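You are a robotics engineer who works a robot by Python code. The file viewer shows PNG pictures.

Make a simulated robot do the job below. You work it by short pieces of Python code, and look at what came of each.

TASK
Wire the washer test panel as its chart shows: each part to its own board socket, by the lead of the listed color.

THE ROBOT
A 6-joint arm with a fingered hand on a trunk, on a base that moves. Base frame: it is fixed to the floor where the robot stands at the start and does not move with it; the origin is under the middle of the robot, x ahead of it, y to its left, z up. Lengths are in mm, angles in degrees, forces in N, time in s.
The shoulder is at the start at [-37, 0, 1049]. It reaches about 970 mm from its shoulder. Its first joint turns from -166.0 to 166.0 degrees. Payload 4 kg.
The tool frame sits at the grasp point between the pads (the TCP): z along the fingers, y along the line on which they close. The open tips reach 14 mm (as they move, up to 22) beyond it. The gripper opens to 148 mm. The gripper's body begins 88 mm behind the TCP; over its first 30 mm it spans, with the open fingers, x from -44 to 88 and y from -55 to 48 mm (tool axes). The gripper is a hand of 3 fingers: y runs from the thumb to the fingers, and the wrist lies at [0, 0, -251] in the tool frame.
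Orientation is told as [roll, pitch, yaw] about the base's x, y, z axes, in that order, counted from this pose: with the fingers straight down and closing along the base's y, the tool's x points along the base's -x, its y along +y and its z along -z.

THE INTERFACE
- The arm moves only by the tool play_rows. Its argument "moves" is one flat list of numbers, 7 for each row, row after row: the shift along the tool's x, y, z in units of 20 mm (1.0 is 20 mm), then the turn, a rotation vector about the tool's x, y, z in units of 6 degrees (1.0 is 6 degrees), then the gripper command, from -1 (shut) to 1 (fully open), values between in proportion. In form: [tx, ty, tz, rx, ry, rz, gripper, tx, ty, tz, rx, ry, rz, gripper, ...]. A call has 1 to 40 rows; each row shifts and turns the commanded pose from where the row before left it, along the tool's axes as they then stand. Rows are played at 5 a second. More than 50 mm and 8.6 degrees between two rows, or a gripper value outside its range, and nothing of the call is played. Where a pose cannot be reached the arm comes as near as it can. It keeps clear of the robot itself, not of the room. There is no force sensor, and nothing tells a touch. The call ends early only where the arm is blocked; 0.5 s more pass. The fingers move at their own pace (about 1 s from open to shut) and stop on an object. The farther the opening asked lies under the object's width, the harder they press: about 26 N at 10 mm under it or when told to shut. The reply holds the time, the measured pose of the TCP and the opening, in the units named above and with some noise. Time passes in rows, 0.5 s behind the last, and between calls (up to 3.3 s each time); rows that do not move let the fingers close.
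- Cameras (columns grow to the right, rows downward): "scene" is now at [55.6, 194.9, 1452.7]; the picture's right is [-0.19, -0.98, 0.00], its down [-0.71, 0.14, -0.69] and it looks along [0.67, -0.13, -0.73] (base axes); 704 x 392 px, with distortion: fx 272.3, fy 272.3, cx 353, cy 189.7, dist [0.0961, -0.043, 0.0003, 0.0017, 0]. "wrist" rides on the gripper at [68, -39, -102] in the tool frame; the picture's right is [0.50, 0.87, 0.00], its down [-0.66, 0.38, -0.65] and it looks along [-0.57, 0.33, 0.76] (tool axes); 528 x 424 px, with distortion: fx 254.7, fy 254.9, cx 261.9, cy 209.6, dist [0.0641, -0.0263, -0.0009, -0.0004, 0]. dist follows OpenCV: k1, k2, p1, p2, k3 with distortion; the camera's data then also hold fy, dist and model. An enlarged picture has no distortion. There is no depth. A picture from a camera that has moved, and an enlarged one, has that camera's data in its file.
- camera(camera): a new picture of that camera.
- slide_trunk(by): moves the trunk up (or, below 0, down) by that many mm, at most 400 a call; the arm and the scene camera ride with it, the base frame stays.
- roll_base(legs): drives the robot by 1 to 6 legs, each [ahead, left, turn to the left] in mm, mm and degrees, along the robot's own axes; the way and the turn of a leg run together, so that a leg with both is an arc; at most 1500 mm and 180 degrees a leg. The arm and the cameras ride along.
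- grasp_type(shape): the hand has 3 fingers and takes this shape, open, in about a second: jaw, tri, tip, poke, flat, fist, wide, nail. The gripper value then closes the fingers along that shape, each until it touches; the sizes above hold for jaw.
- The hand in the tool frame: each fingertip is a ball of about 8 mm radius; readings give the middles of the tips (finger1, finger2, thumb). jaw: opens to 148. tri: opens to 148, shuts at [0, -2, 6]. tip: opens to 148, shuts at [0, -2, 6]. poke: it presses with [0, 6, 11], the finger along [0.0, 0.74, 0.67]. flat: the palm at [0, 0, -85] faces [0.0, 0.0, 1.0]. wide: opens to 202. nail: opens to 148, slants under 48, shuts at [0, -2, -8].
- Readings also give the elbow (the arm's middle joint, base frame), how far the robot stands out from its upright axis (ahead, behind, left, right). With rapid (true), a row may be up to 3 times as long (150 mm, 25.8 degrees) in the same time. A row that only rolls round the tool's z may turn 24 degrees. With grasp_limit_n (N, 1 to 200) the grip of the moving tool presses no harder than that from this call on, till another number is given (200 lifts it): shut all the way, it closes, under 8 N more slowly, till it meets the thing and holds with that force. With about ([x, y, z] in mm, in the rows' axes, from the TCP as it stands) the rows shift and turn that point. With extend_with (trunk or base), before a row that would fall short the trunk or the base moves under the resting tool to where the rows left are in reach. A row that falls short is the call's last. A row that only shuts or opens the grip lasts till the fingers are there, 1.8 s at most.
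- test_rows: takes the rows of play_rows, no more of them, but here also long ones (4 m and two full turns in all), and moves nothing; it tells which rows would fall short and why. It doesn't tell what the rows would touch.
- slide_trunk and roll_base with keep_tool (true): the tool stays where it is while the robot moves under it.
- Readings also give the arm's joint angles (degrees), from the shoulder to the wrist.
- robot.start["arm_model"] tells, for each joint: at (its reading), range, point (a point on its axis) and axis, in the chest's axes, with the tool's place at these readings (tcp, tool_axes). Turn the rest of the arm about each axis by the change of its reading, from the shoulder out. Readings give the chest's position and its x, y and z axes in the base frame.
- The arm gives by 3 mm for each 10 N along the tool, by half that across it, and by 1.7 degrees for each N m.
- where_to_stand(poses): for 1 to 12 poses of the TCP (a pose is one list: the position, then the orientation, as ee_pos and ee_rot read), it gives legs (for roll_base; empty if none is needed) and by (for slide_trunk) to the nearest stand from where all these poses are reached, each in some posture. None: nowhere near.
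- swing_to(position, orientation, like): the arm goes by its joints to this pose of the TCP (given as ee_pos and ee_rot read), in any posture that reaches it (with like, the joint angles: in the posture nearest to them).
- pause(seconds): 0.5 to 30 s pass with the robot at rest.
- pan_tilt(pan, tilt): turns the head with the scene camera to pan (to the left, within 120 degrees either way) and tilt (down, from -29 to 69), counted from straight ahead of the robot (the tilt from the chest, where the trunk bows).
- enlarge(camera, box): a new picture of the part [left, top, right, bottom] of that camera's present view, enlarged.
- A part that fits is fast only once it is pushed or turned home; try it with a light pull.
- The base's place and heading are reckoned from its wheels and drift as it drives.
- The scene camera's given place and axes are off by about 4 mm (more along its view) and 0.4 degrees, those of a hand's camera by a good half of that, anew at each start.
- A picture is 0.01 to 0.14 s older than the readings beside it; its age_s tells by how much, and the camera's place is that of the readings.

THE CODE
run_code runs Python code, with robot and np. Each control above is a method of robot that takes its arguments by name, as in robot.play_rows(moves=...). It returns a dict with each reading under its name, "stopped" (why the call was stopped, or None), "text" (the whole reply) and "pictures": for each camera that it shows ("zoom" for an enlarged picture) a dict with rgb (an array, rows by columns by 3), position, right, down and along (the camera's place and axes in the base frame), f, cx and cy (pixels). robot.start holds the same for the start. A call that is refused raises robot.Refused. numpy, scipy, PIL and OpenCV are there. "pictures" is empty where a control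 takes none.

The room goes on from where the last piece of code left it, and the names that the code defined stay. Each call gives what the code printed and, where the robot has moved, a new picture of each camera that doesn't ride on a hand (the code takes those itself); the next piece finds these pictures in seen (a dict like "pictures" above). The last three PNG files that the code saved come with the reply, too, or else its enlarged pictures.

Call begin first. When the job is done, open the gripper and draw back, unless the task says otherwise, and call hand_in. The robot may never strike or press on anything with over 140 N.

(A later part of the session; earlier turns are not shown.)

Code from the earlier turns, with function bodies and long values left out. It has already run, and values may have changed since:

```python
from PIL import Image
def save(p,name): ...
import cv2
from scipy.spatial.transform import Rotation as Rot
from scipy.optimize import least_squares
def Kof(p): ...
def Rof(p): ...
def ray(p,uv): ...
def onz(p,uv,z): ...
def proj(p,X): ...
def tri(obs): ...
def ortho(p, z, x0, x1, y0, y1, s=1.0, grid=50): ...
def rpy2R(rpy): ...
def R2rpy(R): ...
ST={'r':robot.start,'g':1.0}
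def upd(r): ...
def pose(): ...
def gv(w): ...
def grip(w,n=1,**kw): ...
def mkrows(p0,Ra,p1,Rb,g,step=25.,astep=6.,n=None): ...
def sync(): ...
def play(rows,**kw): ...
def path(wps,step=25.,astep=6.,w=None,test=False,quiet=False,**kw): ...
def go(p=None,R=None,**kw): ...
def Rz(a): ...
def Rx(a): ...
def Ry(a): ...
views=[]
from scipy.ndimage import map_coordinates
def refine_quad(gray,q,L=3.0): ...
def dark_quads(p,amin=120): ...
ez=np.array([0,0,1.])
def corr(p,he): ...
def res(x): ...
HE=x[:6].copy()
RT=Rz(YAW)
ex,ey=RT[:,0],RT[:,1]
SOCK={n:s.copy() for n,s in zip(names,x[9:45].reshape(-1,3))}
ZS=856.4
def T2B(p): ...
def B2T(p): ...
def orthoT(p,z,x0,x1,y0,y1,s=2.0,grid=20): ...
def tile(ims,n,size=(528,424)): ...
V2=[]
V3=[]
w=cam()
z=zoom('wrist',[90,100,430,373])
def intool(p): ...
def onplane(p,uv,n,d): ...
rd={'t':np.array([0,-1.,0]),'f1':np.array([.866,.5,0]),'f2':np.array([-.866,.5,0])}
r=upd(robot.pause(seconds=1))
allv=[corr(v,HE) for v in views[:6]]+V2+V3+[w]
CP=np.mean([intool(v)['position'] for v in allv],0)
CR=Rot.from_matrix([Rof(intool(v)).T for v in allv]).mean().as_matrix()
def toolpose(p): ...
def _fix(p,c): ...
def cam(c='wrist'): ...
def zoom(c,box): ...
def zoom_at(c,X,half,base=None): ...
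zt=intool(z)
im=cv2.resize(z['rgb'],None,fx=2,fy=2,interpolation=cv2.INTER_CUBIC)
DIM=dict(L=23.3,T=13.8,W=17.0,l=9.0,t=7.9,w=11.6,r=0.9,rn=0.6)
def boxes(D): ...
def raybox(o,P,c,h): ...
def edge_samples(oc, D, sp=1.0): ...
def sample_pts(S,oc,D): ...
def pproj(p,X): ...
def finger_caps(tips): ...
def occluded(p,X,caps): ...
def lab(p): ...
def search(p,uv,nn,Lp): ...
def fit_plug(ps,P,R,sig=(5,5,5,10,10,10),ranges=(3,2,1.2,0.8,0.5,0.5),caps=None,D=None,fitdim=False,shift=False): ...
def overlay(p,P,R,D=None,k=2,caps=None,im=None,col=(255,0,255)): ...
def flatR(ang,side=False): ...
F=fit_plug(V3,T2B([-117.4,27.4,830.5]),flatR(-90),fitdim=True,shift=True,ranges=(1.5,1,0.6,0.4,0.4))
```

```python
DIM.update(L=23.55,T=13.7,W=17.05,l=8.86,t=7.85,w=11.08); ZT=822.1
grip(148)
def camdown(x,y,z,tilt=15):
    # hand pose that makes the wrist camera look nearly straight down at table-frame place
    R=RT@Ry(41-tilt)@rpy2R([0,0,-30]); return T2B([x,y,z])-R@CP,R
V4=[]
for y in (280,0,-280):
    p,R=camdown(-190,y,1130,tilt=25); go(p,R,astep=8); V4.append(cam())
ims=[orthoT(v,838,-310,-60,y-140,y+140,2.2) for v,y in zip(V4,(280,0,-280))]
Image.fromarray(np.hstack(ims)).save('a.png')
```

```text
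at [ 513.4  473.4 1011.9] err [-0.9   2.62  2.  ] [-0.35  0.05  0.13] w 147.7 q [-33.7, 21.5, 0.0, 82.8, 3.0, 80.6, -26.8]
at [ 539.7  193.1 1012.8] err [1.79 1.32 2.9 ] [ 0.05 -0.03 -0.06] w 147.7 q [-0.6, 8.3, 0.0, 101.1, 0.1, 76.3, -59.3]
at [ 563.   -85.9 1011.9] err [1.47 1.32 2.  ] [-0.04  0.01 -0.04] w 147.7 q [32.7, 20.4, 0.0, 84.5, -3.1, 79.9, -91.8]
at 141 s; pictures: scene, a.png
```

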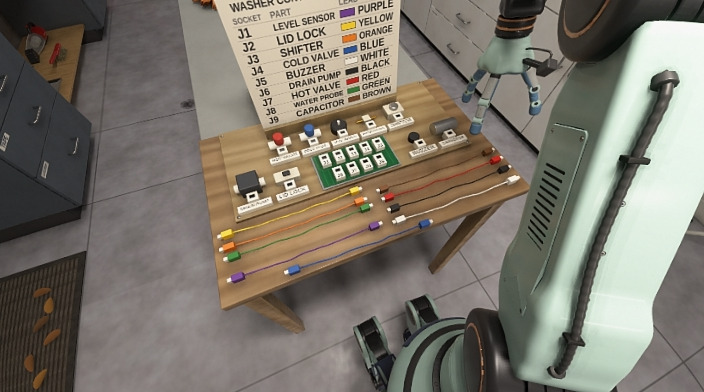

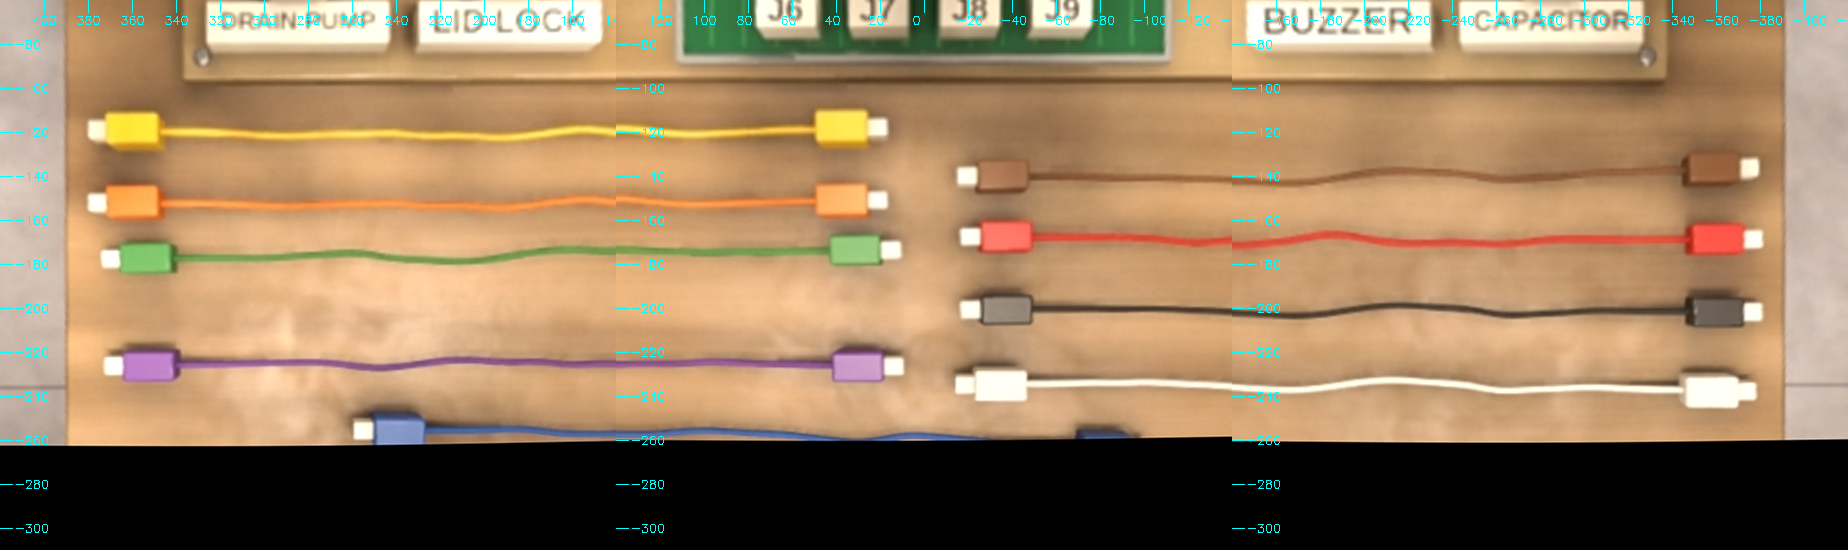

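```python
def csync():
    p=cam(); ST['cp'],ST['cR']=p['tp'].copy(),p['tR'].copy(); return p
def hand_for(P,R,s=17,h=3,th=50,third='t',r=17.5):
    a,n,u=R.T; t=np.radians(th); z=a*np.sin(t)-u*np.cos(t); e3=a*np.cos(t)+u*np.sin(t); et=rd[third]/np.linalg.norm(rd[third])
    Rh=np.stack([e3,np.cross(z,e3),z],1)@np.stack([et,np.cross(ez,et),ez],1).T
    return P-s*a+h*u-Rh@(-0.5*r*et+6*ez),Rh
def capsB(p):
    return [(p['tp']+p['tR']@a,p['tp']+p['tR']@b,r) for a,b,r in finger_caps(ST['r']['fingertips'])]
def showim(ims,name='a.png',n=2,size=(792,636)): tile(ims,n,size).save(name)
csync()
P=T2B([-226,18,830.6]); R=flatR(-90)
hp,hR=hand_for(P,R)
print(R2rpy(hR),B2T(hp))
wps=[(hp+[0,0,150],hR),(hp+[0,0,40],hR)]
print(path(wps,astep=8,test=True))
```

```text
[-50.    -0.     4.84] [-226.     33.97  844.16]
every row is in reach
fingertips at the last pose, as now bent (base frame): [[378.0, 231.0, 850.0], [520.0, 243.0, 851.0], [456.0, 159.0, 944.0]]
at 141 s; pictures: scene
```

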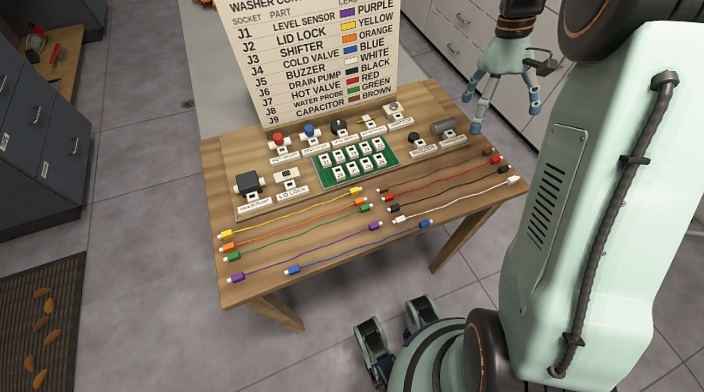

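```python
path(wps,astep=8,w=30)
robot.pause(seconds=0.5); upd(robot.pause(seconds=0.5)); b=csync()
zz=zoom_at('wrist',P-R[:,0]*8,55,b)
F=fit_plug([zz],P,R,sig=(5,5,1,1,1,6),caps=[capsB(zz)])
print(B2T(F['P']),F['x'],F['inl'],F['n'])
zs=zoom_at('scene',P+[0,30,30],60)
showim([b,overlay(zz,F['P'],F['R'],caps=capsB(zz))]); save(zs,'b.png')
```

```text
at [450.9 215.2 884. ] err [ 0.24 -0.88 -0.16] [ 0.01 -0.1   0.06] w 30.2 q [-35.7, 22.5, 0.0, 126.6, -47.7, 68.8, -15.9]
[-228.47   20.75  830.52] [-2.75 -2.47 -0.08  0.22  0.32  0.67] 0.8695652173913043 23
at 146 s; pictures: scene, a.png, b.png
```

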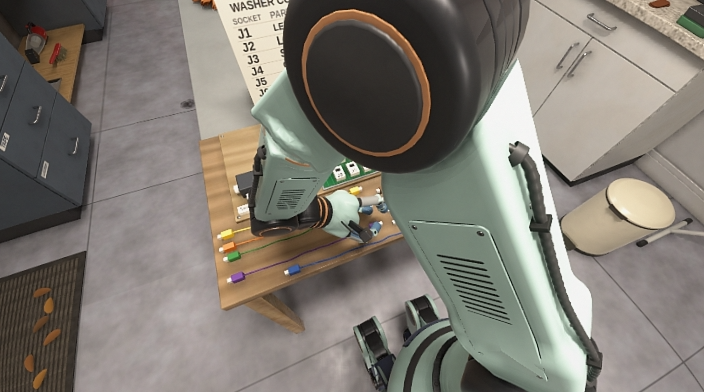

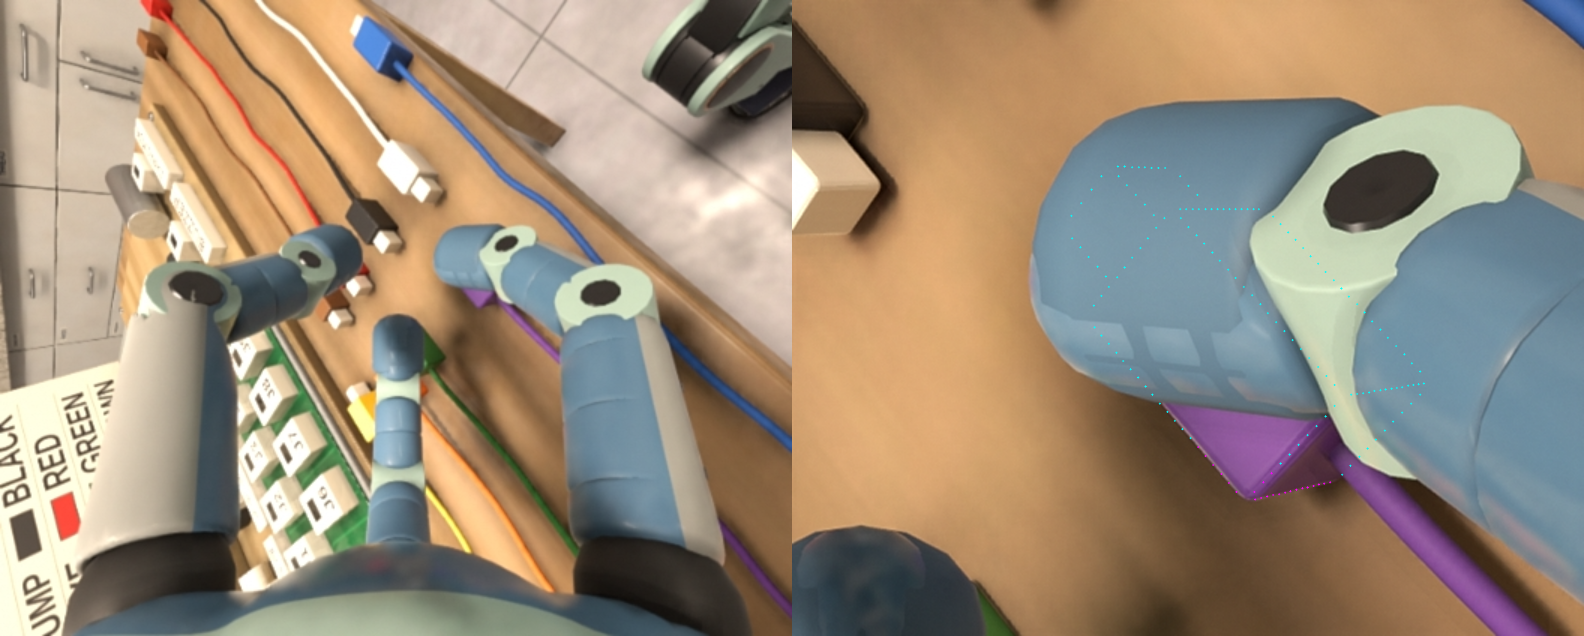

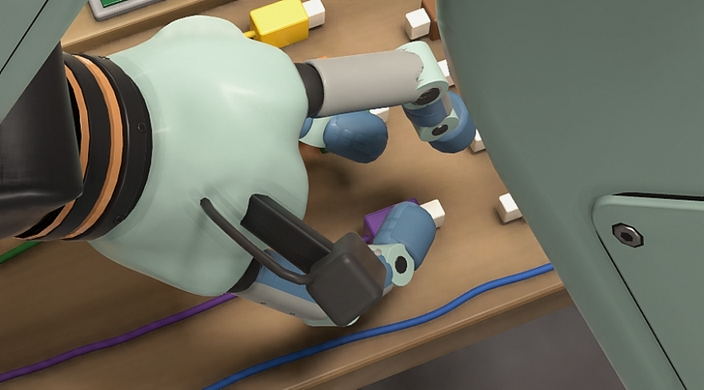

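```python
hv=hp-R[:,0]*25+[0,0,20]
go(hv,hR,step=10)
upd(robot.pause(seconds=0.5)); b=csync()
zz=zoom_at('wrist',P-R[:,0]*8,55,b)
F=fit_plug([zz],P,R,sig=(5,5,1,1,1,6),ranges=(4,3,2,1.2,.8,.5,.5),caps=[capsB(zz)])
print(B2T(F['P']),F['x'],F['inl'],F['n'], b['tp']-hv)
showim([b,overlay(zz,F['P'],F['R'],caps=capsB(zz))])
```

```text
at [447.5 241.9 865. ] err [-1.05  0.91  0.84] [0.1  0.01 0.26] w 30.2 q [-38.5, 26.7, 0.0, 123.7, -46.0, 68.8, -13.8]
[-228.23   20.69  830.75] [-2.69 -2.23  0.15  0.02  0.53  0.69] 0.6160714285714286 112 [-0.48  0.06  1.18]
at 148 s; pictures: scene, a.png
```

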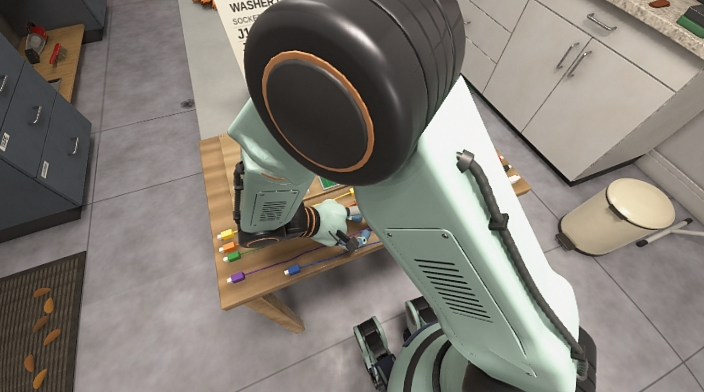

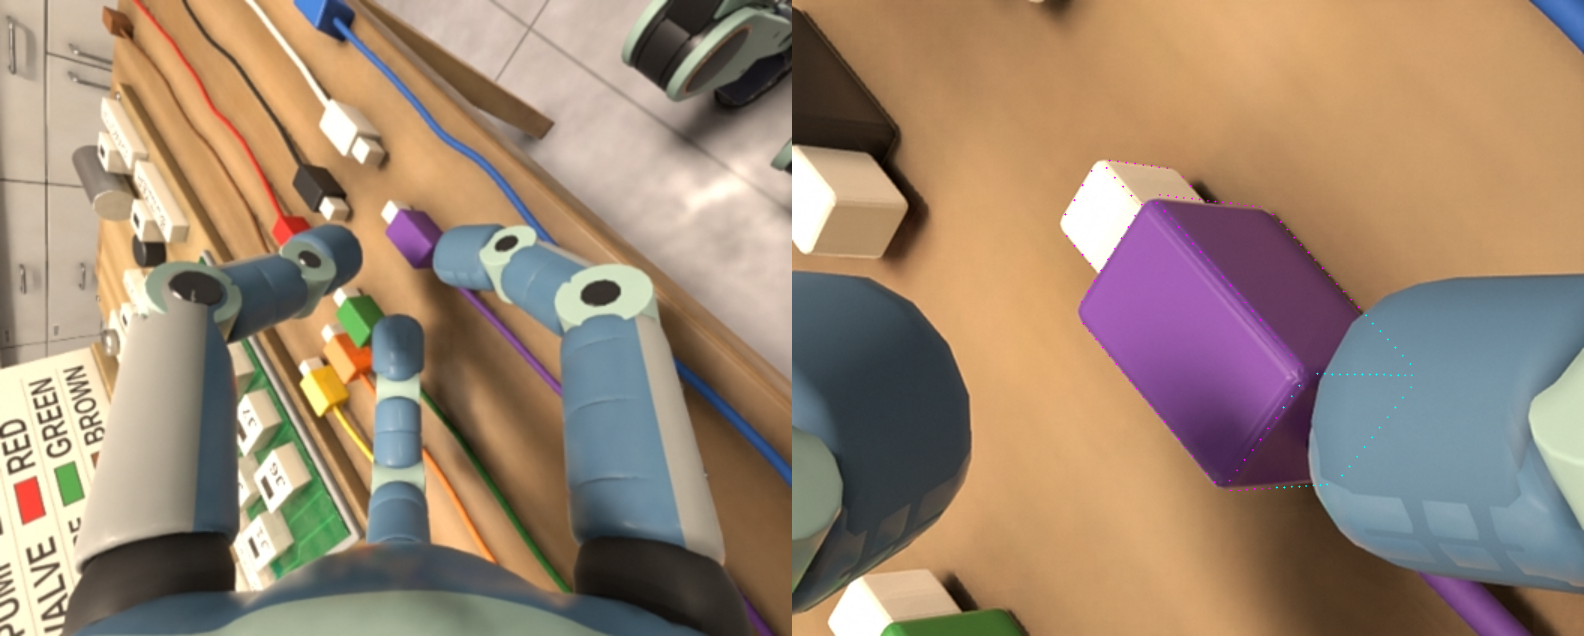

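```python
def level(R,side=False):
    a=R[:,0].copy(); a[2]=0; a/=np.linalg.norm(a); Q=np.stack([a,np.cross(ez,a),ez],1); return Q
P=F['P']; R=level(F['R'])
hp,hR=hand_for(P,R,s=16,h=3.5)
path([(hp-R[:,0]*4+[0,0,10],hR),(hp,hR)],step=8)
upd(robot.pause(seconds=0.5)); b=cam(); print('off',(b['tp']-hp)@RT)
BOX=[200,110,330,214+20]
ims=[zoom('wrist',[180,100,350,236])]
for w_ in (20,14,8):
    r=grip(w_,4,grasp_limit_n=12); print(w_,r['gripper_width'],r['fingertips']); ims.append(zoom('wrist',[180,100,350,236]))
showim(ims)
```

```text
at [449.9 217.6 844.2] err [ 1.78  0.04 -0.61] [-0.3  -0.03 -0.03] w 30.2 q [-35.7, 28.6, 0.0, 126.3, -49.9, 65.2, -11.5]
off [-1.02 -0.54 -0.68]
20 18.2 [[14.8, 7.8, 5.5], [-14.8, 9.2, 5.4], [0.3, -17.4, 5.7]]
14 13.8 [[14.0, 10.1, 7.6], [-13.9, 9.2, 7.1], [0.1, -14.9, 5.6]]
8 12.5 [[11.6, 3.3, 5.4], [-11.7, 4.4, 5.2], [-0.4, -6.9, 1.8]]
at 154 s; pictures: scene, a.png
```

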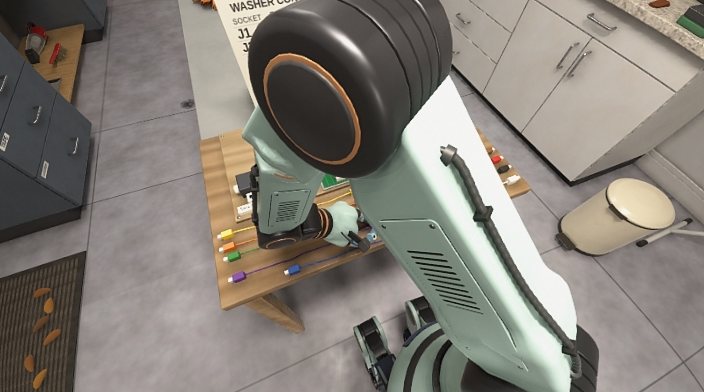

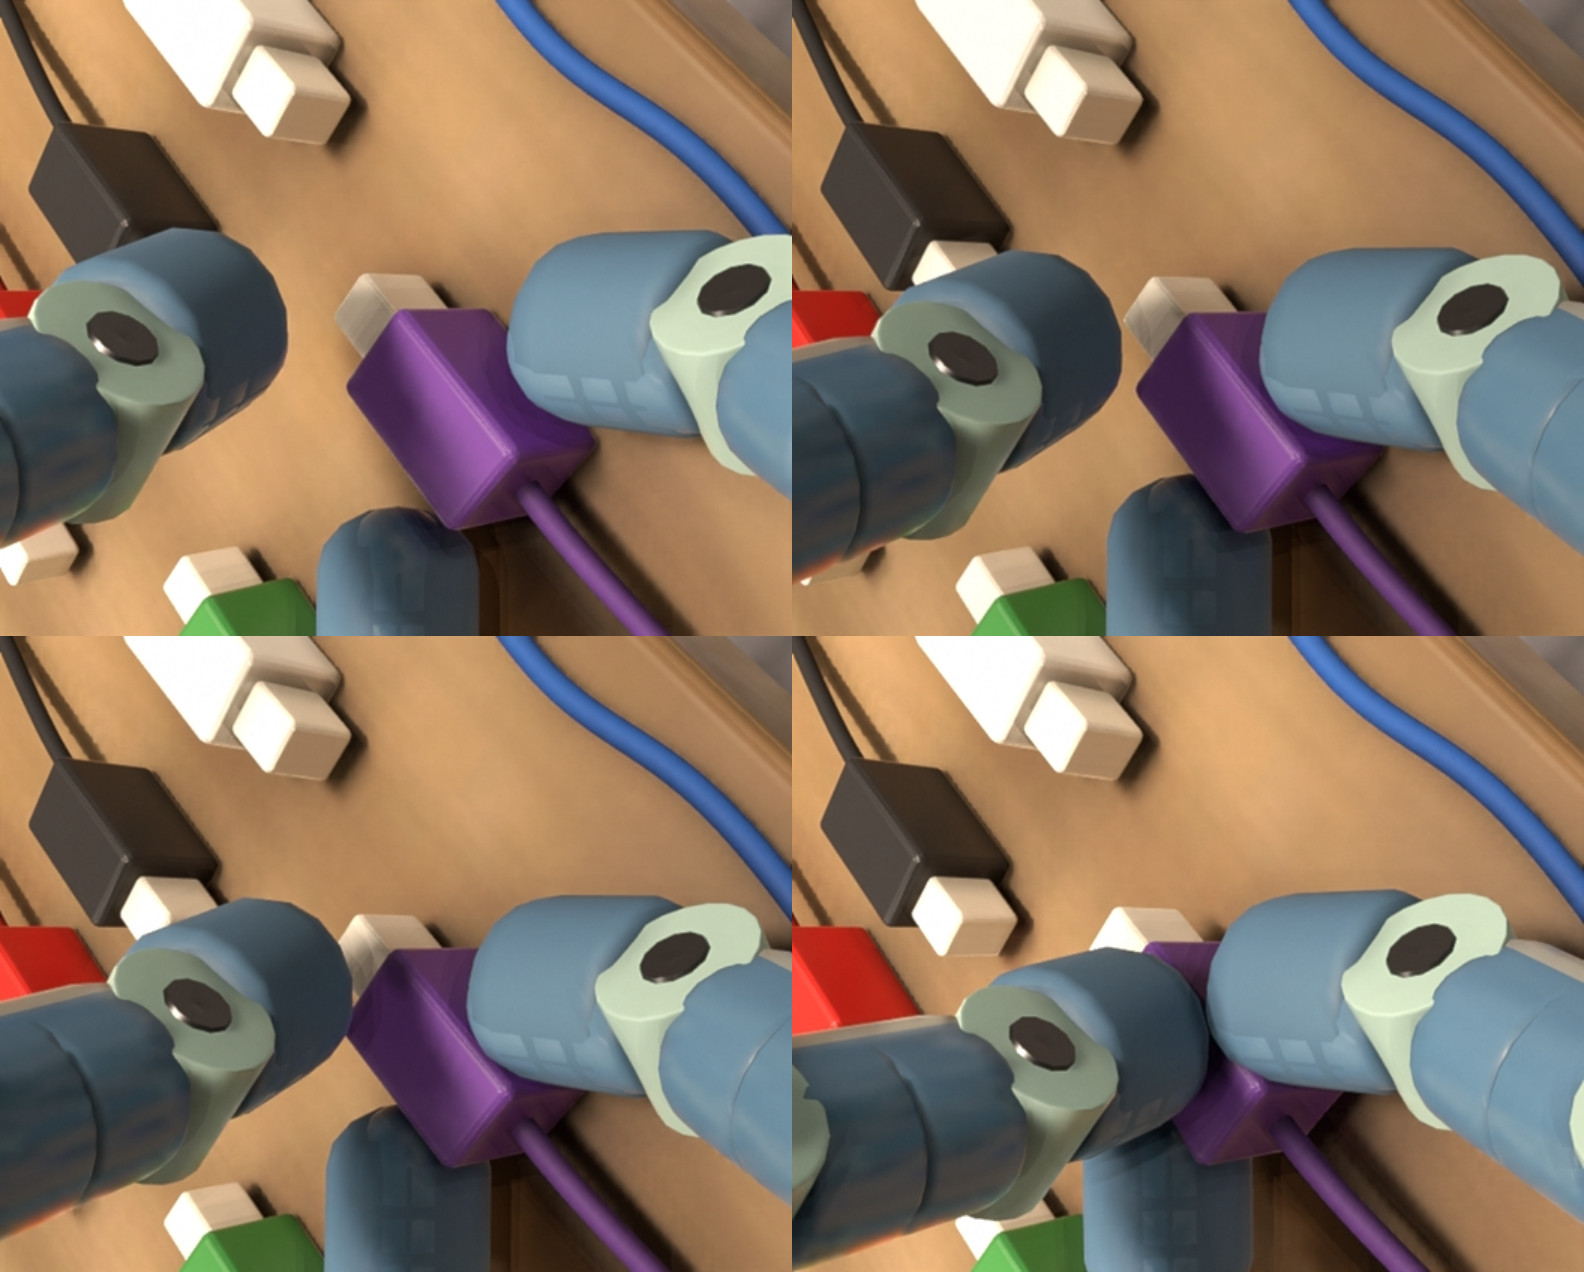

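```python
csync(); go(ST['cp']+[0,0,40],step=8)
r=upd(robot.pause(seconds=1)); print(r['gripper_width'],r['fingertips']); b=cam()
zz=zoom('wrist',[205,130,325,226])
Rh=zz['tR']@hR.T@R; Ph=zz['tp']+zz['tR']@hR.T@(P-hp)
zs=zoom_at('scene',Ph,45)
showim([b,zz,overlay(zz,Ph,Rh,caps=capsB(zz))]); save(zs,'b.png')
```

```text
at [449.  216.6 885. ] err [ 1.85 -0.34  0.87] [ 0.05 -0.13  0.17] w 12.5 q [-36.2, 22.5, 0.0, 126.9, -47.8, 68.9, -15.8]
12.6 [[12.1, 5.0, 4.7], [-11.7, 4.4, 5.2], [-0.4, -6.9, 1.8]]
at 156 s; pictures: scene, a.png, b.png
```

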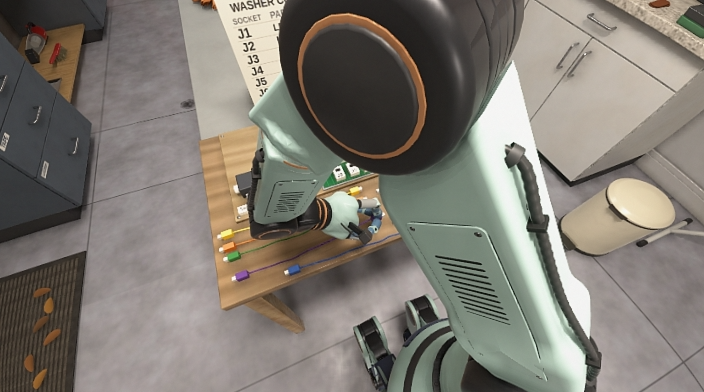

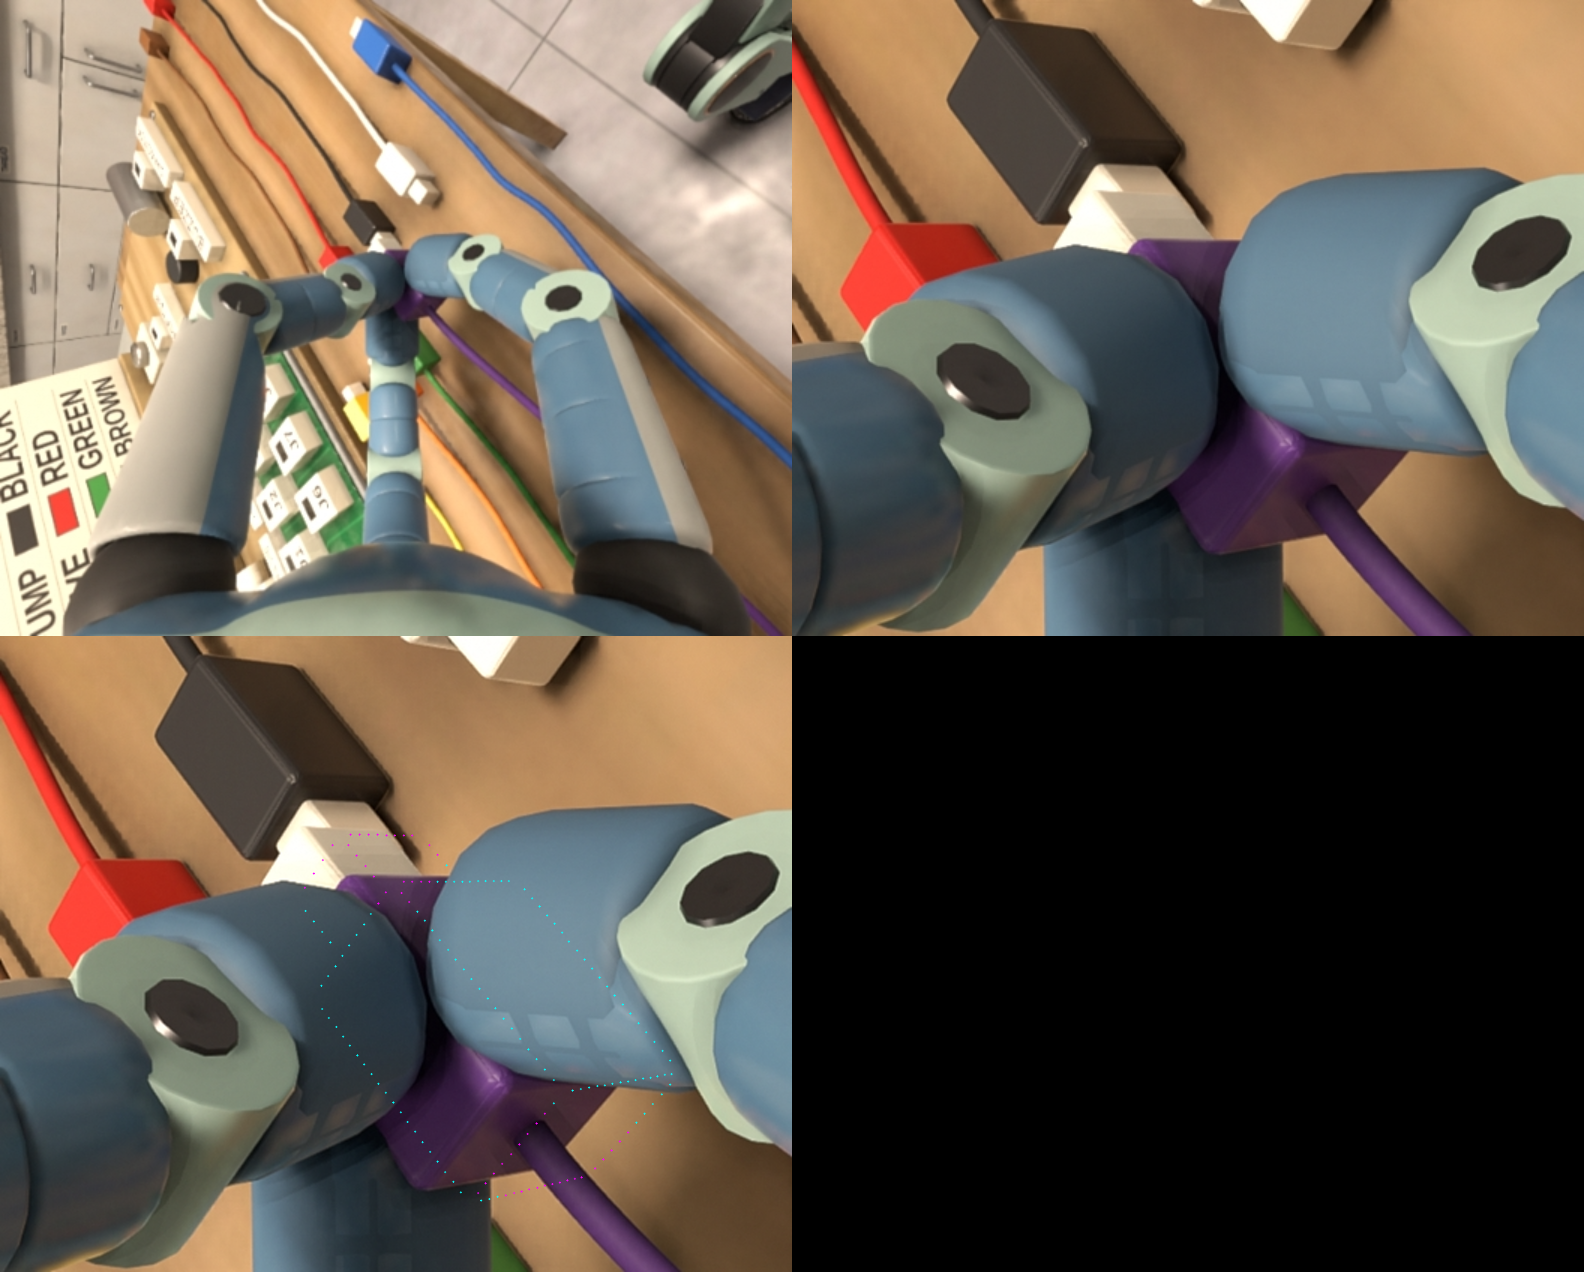

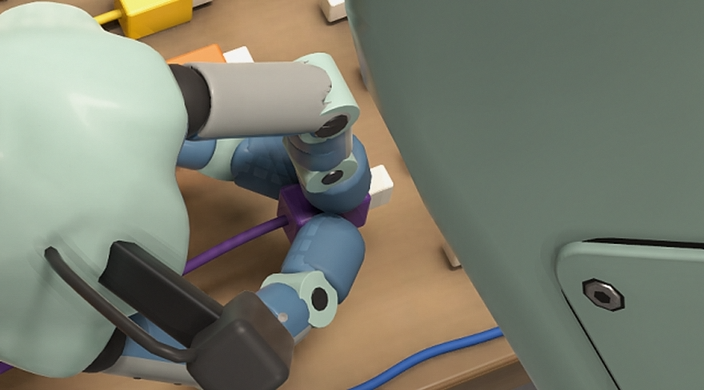

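```python
def fmask(p):
    if 'fm' not in p:
        h=cv2.cvtColor(cv2.GaussianBlur(p['rgb'],(0,0),1.2),cv2.COLOR_RGB2HSV).astype(int)
        m=((h[...,0]>=95)&(h[...,0]<=109)&(h[...,1]>55)&(h[...,1]<165)&(h[...,2]>22)).astype(np.uint8)
        m=cv2.morphologyEx(m,cv2.MORPH_OPEN,np.ones((5,5),np.uint8)); m=cv2.morphologyEx(m,cv2.MORPH_CLOSE,np.ones((9,9),np.uint8))
        p['fm']=cv2.dilate(m,np.ones((9,9),np.uint8))
    return p['fm']
_occ=occluded
def occluded(p,X,caps):
    bad=_occ(p,X,[(a,b,r-2.5) for a,b,r in caps])
    near=_occ(p,X,[(a,b,r+5) for a,b,r in caps])
    uv=np.round(pproj(p,X)).astype(int); m=fmask(p); H,W=m.shape
    return bad|(near&(m[np.clip(uv[:,1],0,H-1),np.clip(uv[:,0],0,W-1)]>0))
def overlay(p,P,R,D=None,k=2,caps=None,im=None,col=(255,0,255)):
    D=D or DIM
    if im is None: im=cv2.resize(p['rgb'],None,fx=k,fy=k,interpolation=cv2.INTER_CUBIC)
    oc=(p['position']-P)@R; S=edge_samples(oc,D,0.7); Q,_=sample_pts(S,oc,D); X=P+Q@R.T
    bad=occluded(p,X,caps) if caps is not None else np.zeros(len(X),bool)
    for u,b in zip((pproj(p,X)+0.5)*k-0.5,bad):
        if np.all(np.abs(u)<5000): cv2.circle(im,(int(round(u[0])),int(round(u[1]))),1 if b else 2,(0,255,255) if b else col,-1)
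    return im
def inhand(p,F):
    Pt=(F['P']-p['tp'])@p['tR']; Rt=p['tR'].T@F['R']; return Pt,Rt
F1=fit_plug([zz],Ph+Rh@[0,0,3],Rh,sig=(3,1.5,3,4,10,4),caps=[capsB(zz)])
print(F1['x'],F1['inl'],F1['n']); Pt,Rt=inhand(zz,F1); print(Pt,Rt.T)
ims=[overlay(zz,F1['P'],F1['R'],caps=capsB(zz))]
# turn nose down about the table's x
csync(); Rn=RT@Rx(90)@RT.T@ST['cR']; print(R2rpy(Rn))
go(ST['cp']+[0,0,30]+ey*30,Rn,astep=5)
r=upd(robot.pause(seconds=1)); print(r['gripper_width'],r['fingertips']); b=cam()
zz=zoom('wrist',[205,130,325,226])
F2=fit_plug([zz],zz['tp']+zz['tR']@Pt,zz['tR']@Rt,sig=(3,1.5,3,4,10,4),caps=[capsB(zz)])
print(F2['x'],F2['inl'],F2['n']); print(*inhand(zz,F2))
ims.append(overlay(zz,F2['P'],F2['R'],caps=capsB(zz)))
zs=zoom_at('scene',F2['P'],45)
showim(ims); Image.fromarray(overlay(zs,F2['P'],F2['R'])).save('b.png')
```

```text
[ 2.57  1.42 -0.87 -1.92  0.2  -0.53] 0.84375 64
[-1.42 -2.14 21.11] [[ 0.01 -0.64  0.77]
 [-1.    0.02  0.03]
 [-0.03 -0.77 -0.64]]
[39.67 -0.6   4.79]
at [445.7 245.1 914. ] err [-0.73 -1.23  0.36] [0.01 0.3  0.31] w 12.0 q [17.4, 6.3, 0.0, 137.0, 52.7, 55.1, -149.8]
12.2 [[12.1, 5.0, 4.7], [-11.9, 4.8, 5.1], [-0.2, -8.5, 3.6]]
[ 0.14 -0.12 -0.36  0.32  1.17 -0.04] 0.6716417910447762 67
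[-1.28 -1.95 21.44] [[ 0.01 -1.   -0.03]
 [-0.62  0.02 -0.78]
 [ 0.78  0.03 -0.62]]
at 162 s; pictures: scene, a.png, b.png
```

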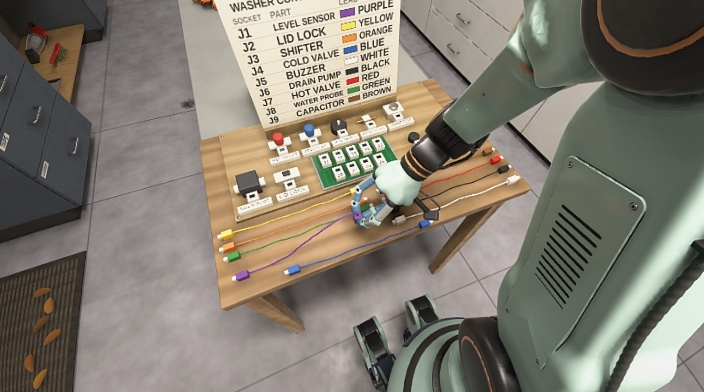

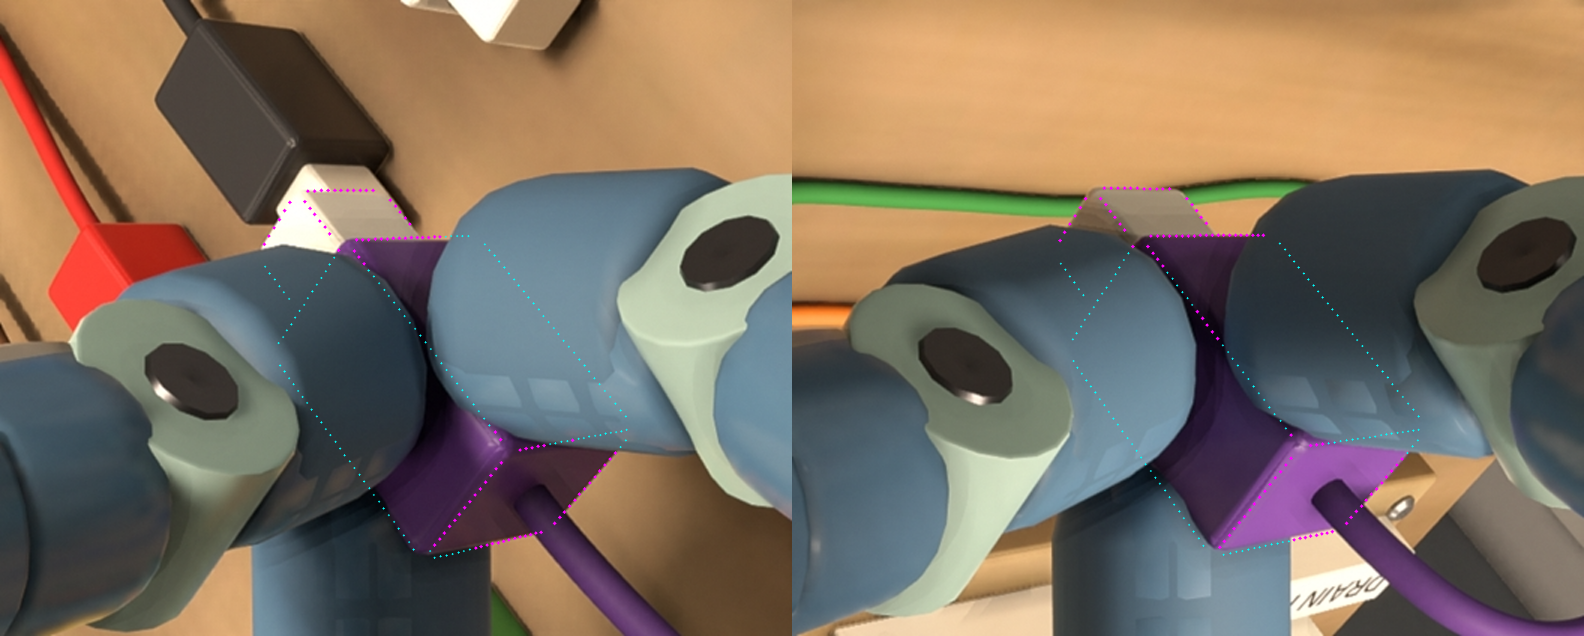

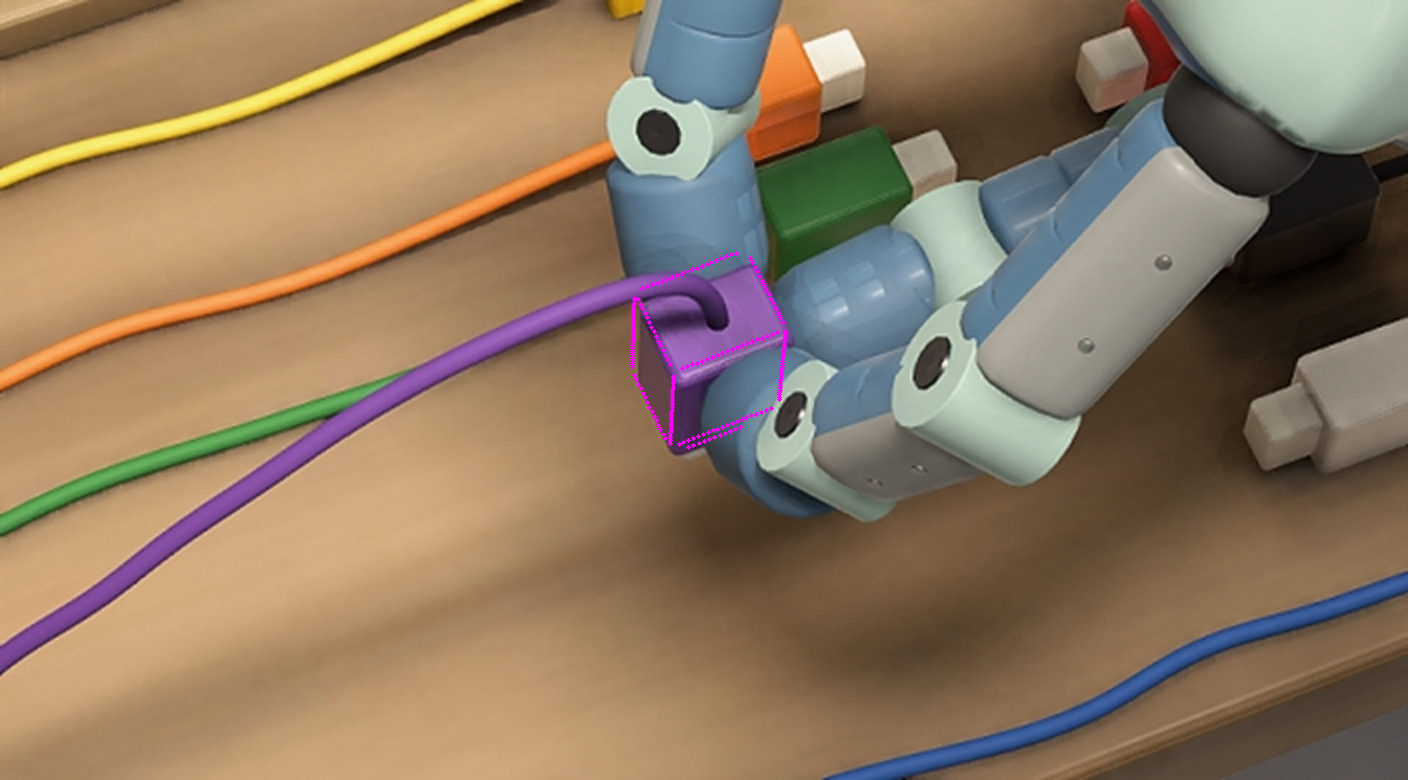

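```python
v=corr(views[1],HE)
im=orthoT(v,ZS,-95,95,-50,110,6,10); Image.fromarray(im).save('a.png')
# scene camera calibration on the visible socket mouths
zs=zoom_at('scene',T2B([0,60,ZS]),85)
print([tuple(np.round(B2T(onz(zs,q.mean(0),ZS))[:2],2).tolist()) for q in dark_quads(zs,60)]); print(zs['position'],B2T(zs['position']))
```

```text
[(-53.98, 283.83), (-53.96, 189.83), (-17.78, 189.92), (-56.82, 61.15), (-56.89, 21.58), (-56.86, -18.02), (-3.62, 81.01), (-56.84, -57.62), (-3.63, 41.44), (64.34, 179.97), (-3.61, 1.84), (-3.62, -37.69), (-3.59, -77.31), (64.37, 90.98), (64.44, -87.03), (64.45, -176.06)]
[ 197.1  342.9 1437.8] [-467.96  181.73 1437.8 ]
at 162 s; pictures: a.png
```

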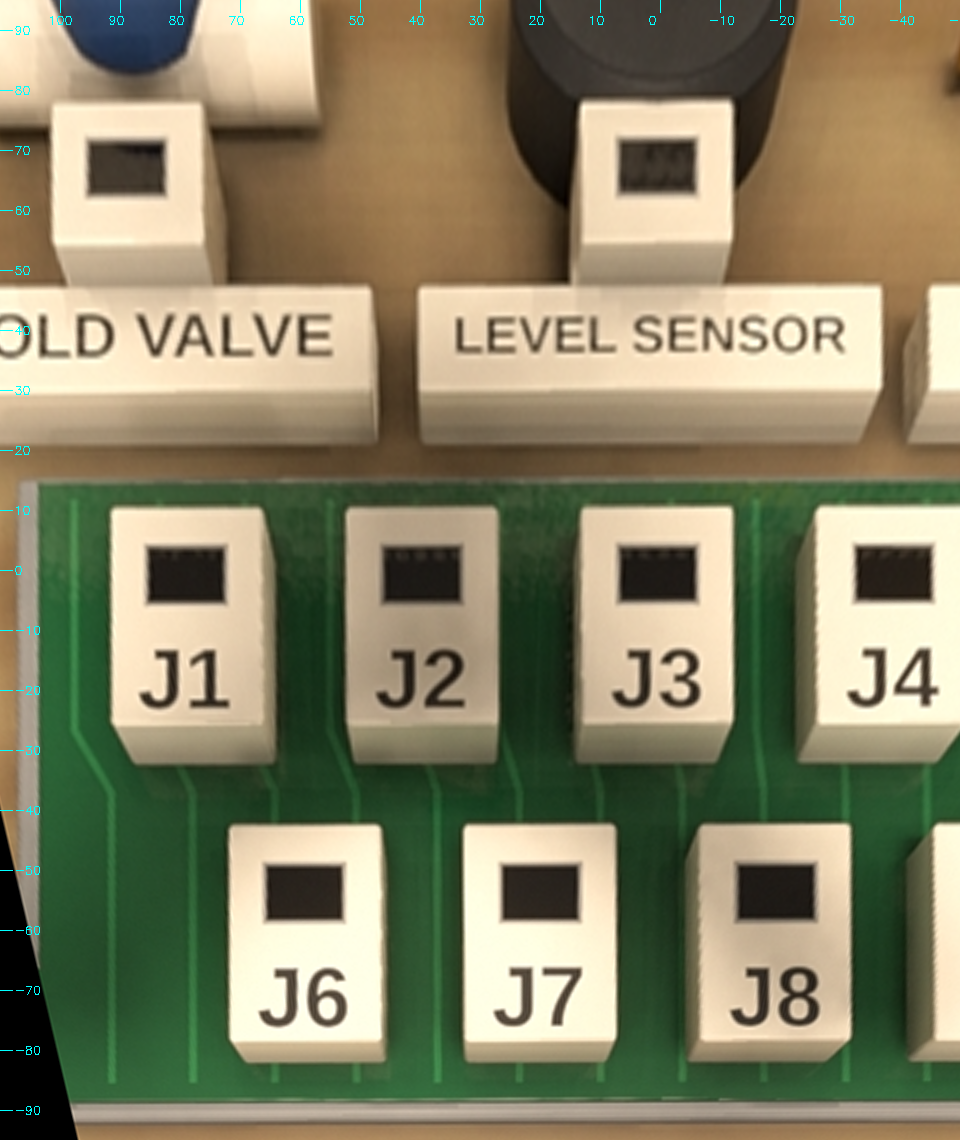

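```python
for n,p in {'BUZZER':(-50.2,-187),'CAP':(-50.2,-280.5),'LID':(-50.2,187),'DRAIN':(-50.2,280.5)}.items(): SOCK[n]=T2B([*p,ZS])
for n in SOCK: SOCK[n][2]=ZS
FILLED={}
def sock_samples(names):
    X=[];N=[];K=[]
    for n in names:
        c=SOCK[n]; lo=-24.8 if n[0]=='J' else -12.6; hi=11.1 if n[0]=='J' else 10.8
        for (x0,x1,y0,y1,k) in ((-4.59,4.59,-6.41,6.41,0),(lo,hi,-12.65,12.65,1)):
            if k==0 and n in FILLED: continue
            sp=0.8 if k==0 else 1.5
            for y in np.arange(y0+1.2,y1-1.1,sp):
                X+=[c+x0*ex+y*ey,c+x1*ex+y*ey];N+=[-ex,ex];K+=[k,k]
            for x_ in np.arange(x0+1.2,x1-1.1,sp):
                X+=[c+x_*ex+y0*ey,c+x_*ex+y1*ey];N+=[-ey,ey];K+=[k,k]
    return np.array(X),np.array(N),np.array(K)
def plug_occ(p,X,plugs):
    bad=np.zeros(len(X),bool)
    for P,R in plugs:
        for c,h,r in boxes(DIM): bad|=raybox((p['position']-P)@R,(X-P)@R,c,h+0.8)
    return bad
def shifted(p,d):
    q=dict(p); q['position']=np.array(p['position'])+d
    if 'tp' in p: q['tp']=p['tp']+d
    return q
def seatedR(): return np.stack([-ez,ex,np.cross(-ez,ex)],1)
def register(p,names,plugs=(),caps=None,d0=(0,0,0),coarse=6,sig=(4,4,1.0)):
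    X,N,K=sock_samples(names); d=np.array(d0,float)
    L=lab(p)[...,0]; H,W=L.shape; sc=p['f']/np.linalg.norm(SOCK[names[0]]-p['position'])
    def vis(d):
        q=shifted(p,d); uv=pproj(q,X); ok=(uv[:,0]>4)&(uv[:,0]<W-5)&(uv[:,1]>4)&(uv[:,1]<H-5)&((X-q['position'])@q['along']>10)
        ok&=~plug_occ(p,X-d,plugs)&~plug_occ(q,X,[(SOCK[n],seatedR()) for n in FILLED])
        if caps is not None: ok&=~occluded(p,X-d,caps)
        T=np.cross(ez,N); t=pproj(q,X+0.1*T)-uv; t/=np.linalg.norm(t,axis=1)[:,None]; nn=np.stack([-t[:,1],t[:,0]],1)
        nn*=np.sign(((pproj(q,X+0.1*N)-uv)*nn).sum(1))[:,None]
        return ok,uv,nn
    pol=np.where(K==0,1.,-1.)
    def samp(xy): return map_coordinates(L,[xy[...,1],xy[...,0]],order=1,mode='nearest')
    if coarse:
        ok,uv,nn=vis(d); best=None; e=max(1.5,0.5*sc)
        for dx in np.arange(-coarse,coarse+.1,0.5):
            for dy in np.arange(-coarse,coarse+.1,0.5):
                dd=d+dx*ex+dy*ey; u=pproj(shifted(p,dd),X[ok]); s=np.clip(pol[ok]*(samp(u+e*nn[ok])-samp(u-e*nn[ok])),-10,50).sum()
                if best is None or s>best[0]: best=(s,dd)
        d=best[1]
    dprior=np.array(d0,float)
    for rg in (1.0,0.7,0.5,0.4):
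        ok,uv,nn=vis(d); Lp=max(2.5,rg*sc); ss=np.arange(-Lp,Lp+.01,0.5)
        pr=samp(uv[ok][:,None]+ss[None,:,None]*nn[ok][:,None]); g=np.gradient(pr,axis=1)*2*pol[ok][:,None]
        g2=np.maximum(g,0)**2; s=(g2@ss)/np.maximum(g2.sum(1),1e-6); gm=g.max(1); wt=np.clip(gm/10,0,1)*np.where(K[ok]==0,1,0.6)*(gm>2)
        tg=uv[ok]+s[:,None]*nn[ok]; n2=nn[ok]; X2=X[ok]
        def f(d,raw=False):
            e=((pproj(shifted(p,d),X2)-tg)*n2).sum(1)/sc
            if raw: return e[wt>0.3]
            return np.concatenate([wt*np.sign(e)*np.sqrt(np.log1p((e/0.15)**2))*0.5,(d-dprior)/np.array(sig)])
        d=least_squares(f,d).x
    e=f(d,True)
    return d,dict(n=len(e),inl=float(np.mean(np.abs(e)<0.25)) if len(e) else 0,uv=pproj(shifted(p,d),X2))
def dots(im,uv,k=2,col=(0,255,0)):
    for u in (uv+0.5)*k-0.5: cv2.circle(im,(int(round(u[0])),int(round(u[1]))),1,col,-1)
    return im
d,info=register(zs,['J1','J2','J3','J6','J7','J8','COLD','HOT'],d0=3.6*ex-2*ey); print(d@RT,info['n'],info['inl']); DS=d.copy()
Pt,Rt=inhand(zz,F2)
def hand_at(Pp,Rp,Pt,Rt):
    Rh=Rp@Rt.T; return Pp-Rh@Pt,Rh
def downR(lean=-1,yaw=0):  # u points to the lean side
    u=Rz(yaw)@ey*lean; a=-ez; return np.stack([a,np.cross(u,a),u],1)
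csync()
w1=hand_at(T2B([-226,-70,885]),downR(),Pt,Rt); w2=hand_at(T2B([-110,20,895]),downR(),Pt,Rt); w3=hand_at(SOCK['J1']+[0,0,35],downR(),Pt,Rt)
print(path([w1,w2,w3],test=True))
```

```text
[ 5.08 -2.59 -1.81] 960 0.8614583333333333
every row is in reach
fingertips at the last pose, as now bent (base frame): [[660.0, 275.0, 910.0], [684.0, 276.0, 910.0], [672.0, 264.0, 902.0]]
at 162 s; pictures: scene
```

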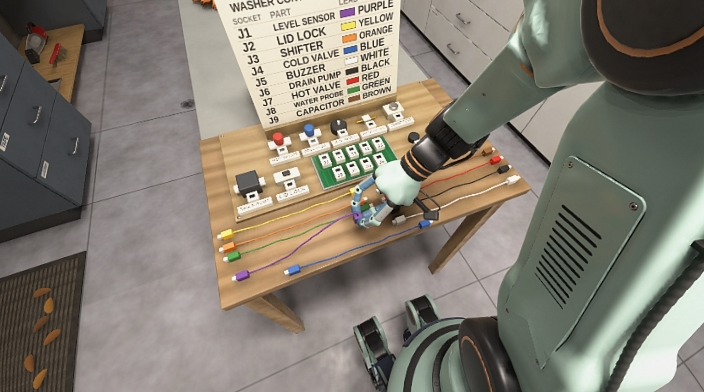

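```python
path([w1],step=12)
zs=zoom_at('scene',T2B([-170,100,830]),170); save(zs,'a.png')
```

```text
at [459.1 100.9 905.6] err [0.47 0.35 2.65] [0.35 0.03 0.06] w 12.9 q [38.6, 15.2, 0.0, 126.2, 41.1, 64.6, -157.7]
at 165 s; pictures: scene, a.png
```

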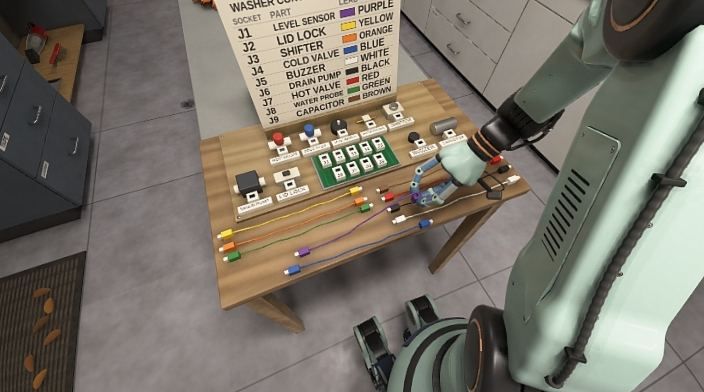

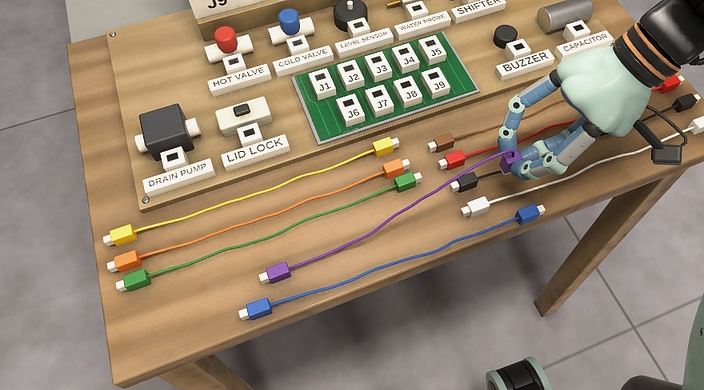

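```python
def near_socks(n,r=75): return [n]+[m for m in SOCK if m!=n and np.linalg.norm(SOCK[m]-SOCK[n])<r]
path([w2,w3,hand_at(SOCK['J1']+[0,0,15],downR(),Pt,Rt)],step=12)
upd(robot.pause(seconds=0.7))
zz=zoom('wrist',[205,130,325,226]); zw=zoom('wrist',[160,60,360,220])
F=fit_plug([zz],zz['tp']+zz['tR']@Pt,zz['tR']@Rt,sig=(2,2,2,4,6,4),ranges=(1.5,1,.7,.5,.4),caps=[capsB(zz)])
print(F['x'],F['inl'],F['n'])
d,info=register(zw,near_socks('J1'),plugs=[(F['P'],F['R'])],caps=capsB(zw)); print('wrist shift',d@RT,info['n'],info['inl'])
print('plug rel socket',(F['P']+d-SOCK['J1'])@RT, np.degrees(Rot.from_matrix(F['R']@downR().T).as_rotvec())@RT)
zs=zoom_at('scene',SOCK['J1']+[0,0,15],58)
capsS=[(a+d-DS,b_+d-DS,r) for a,b_,r in capsB(zz)]
ds,infs=register(zs,near_socks('J1',100),plugs=[(F['P']+d-DS,F['R'])],caps=capsS,d0=DS,coarse=3); print('scene shift',ds@RT,infs['n'],infs['inl'])
zs2=shifted(zs,ds)
showim([overlay(zz,F['P'],F['R'],caps=capsB(zz)),dots(overlay(zw,F['P'],F['R'],caps=capsB(zw)),info['uv'])])
Image.fromarray(dots(overlay(zs2,F['P']+d,F['R']),infs['uv'])).save('b.png')
```

```text
at [670.  268.2 892.5] err [-1.29  0.37  3.15] [ 0.08 -0.38 -0.15] w 13.0 q [9.7, 30.6, 0.0, 94.8, 48.0, 60.4, -128.6]
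[-0.01  0.24 -0.74 -0.28  0.42  0.11] 0.6956521739130435 69
wrist shift [-1.94 -2.12  2.38] 231 0.5541125541125541
plug rel socket [-1.75 -0.21 18.45] [ 0.48 -0.28 -0.08]
scene shift [ 5.18 -2.55 -1.66] 660 0.7787878787878788
at 171 s; pictures: scene, a.png, b.png
```

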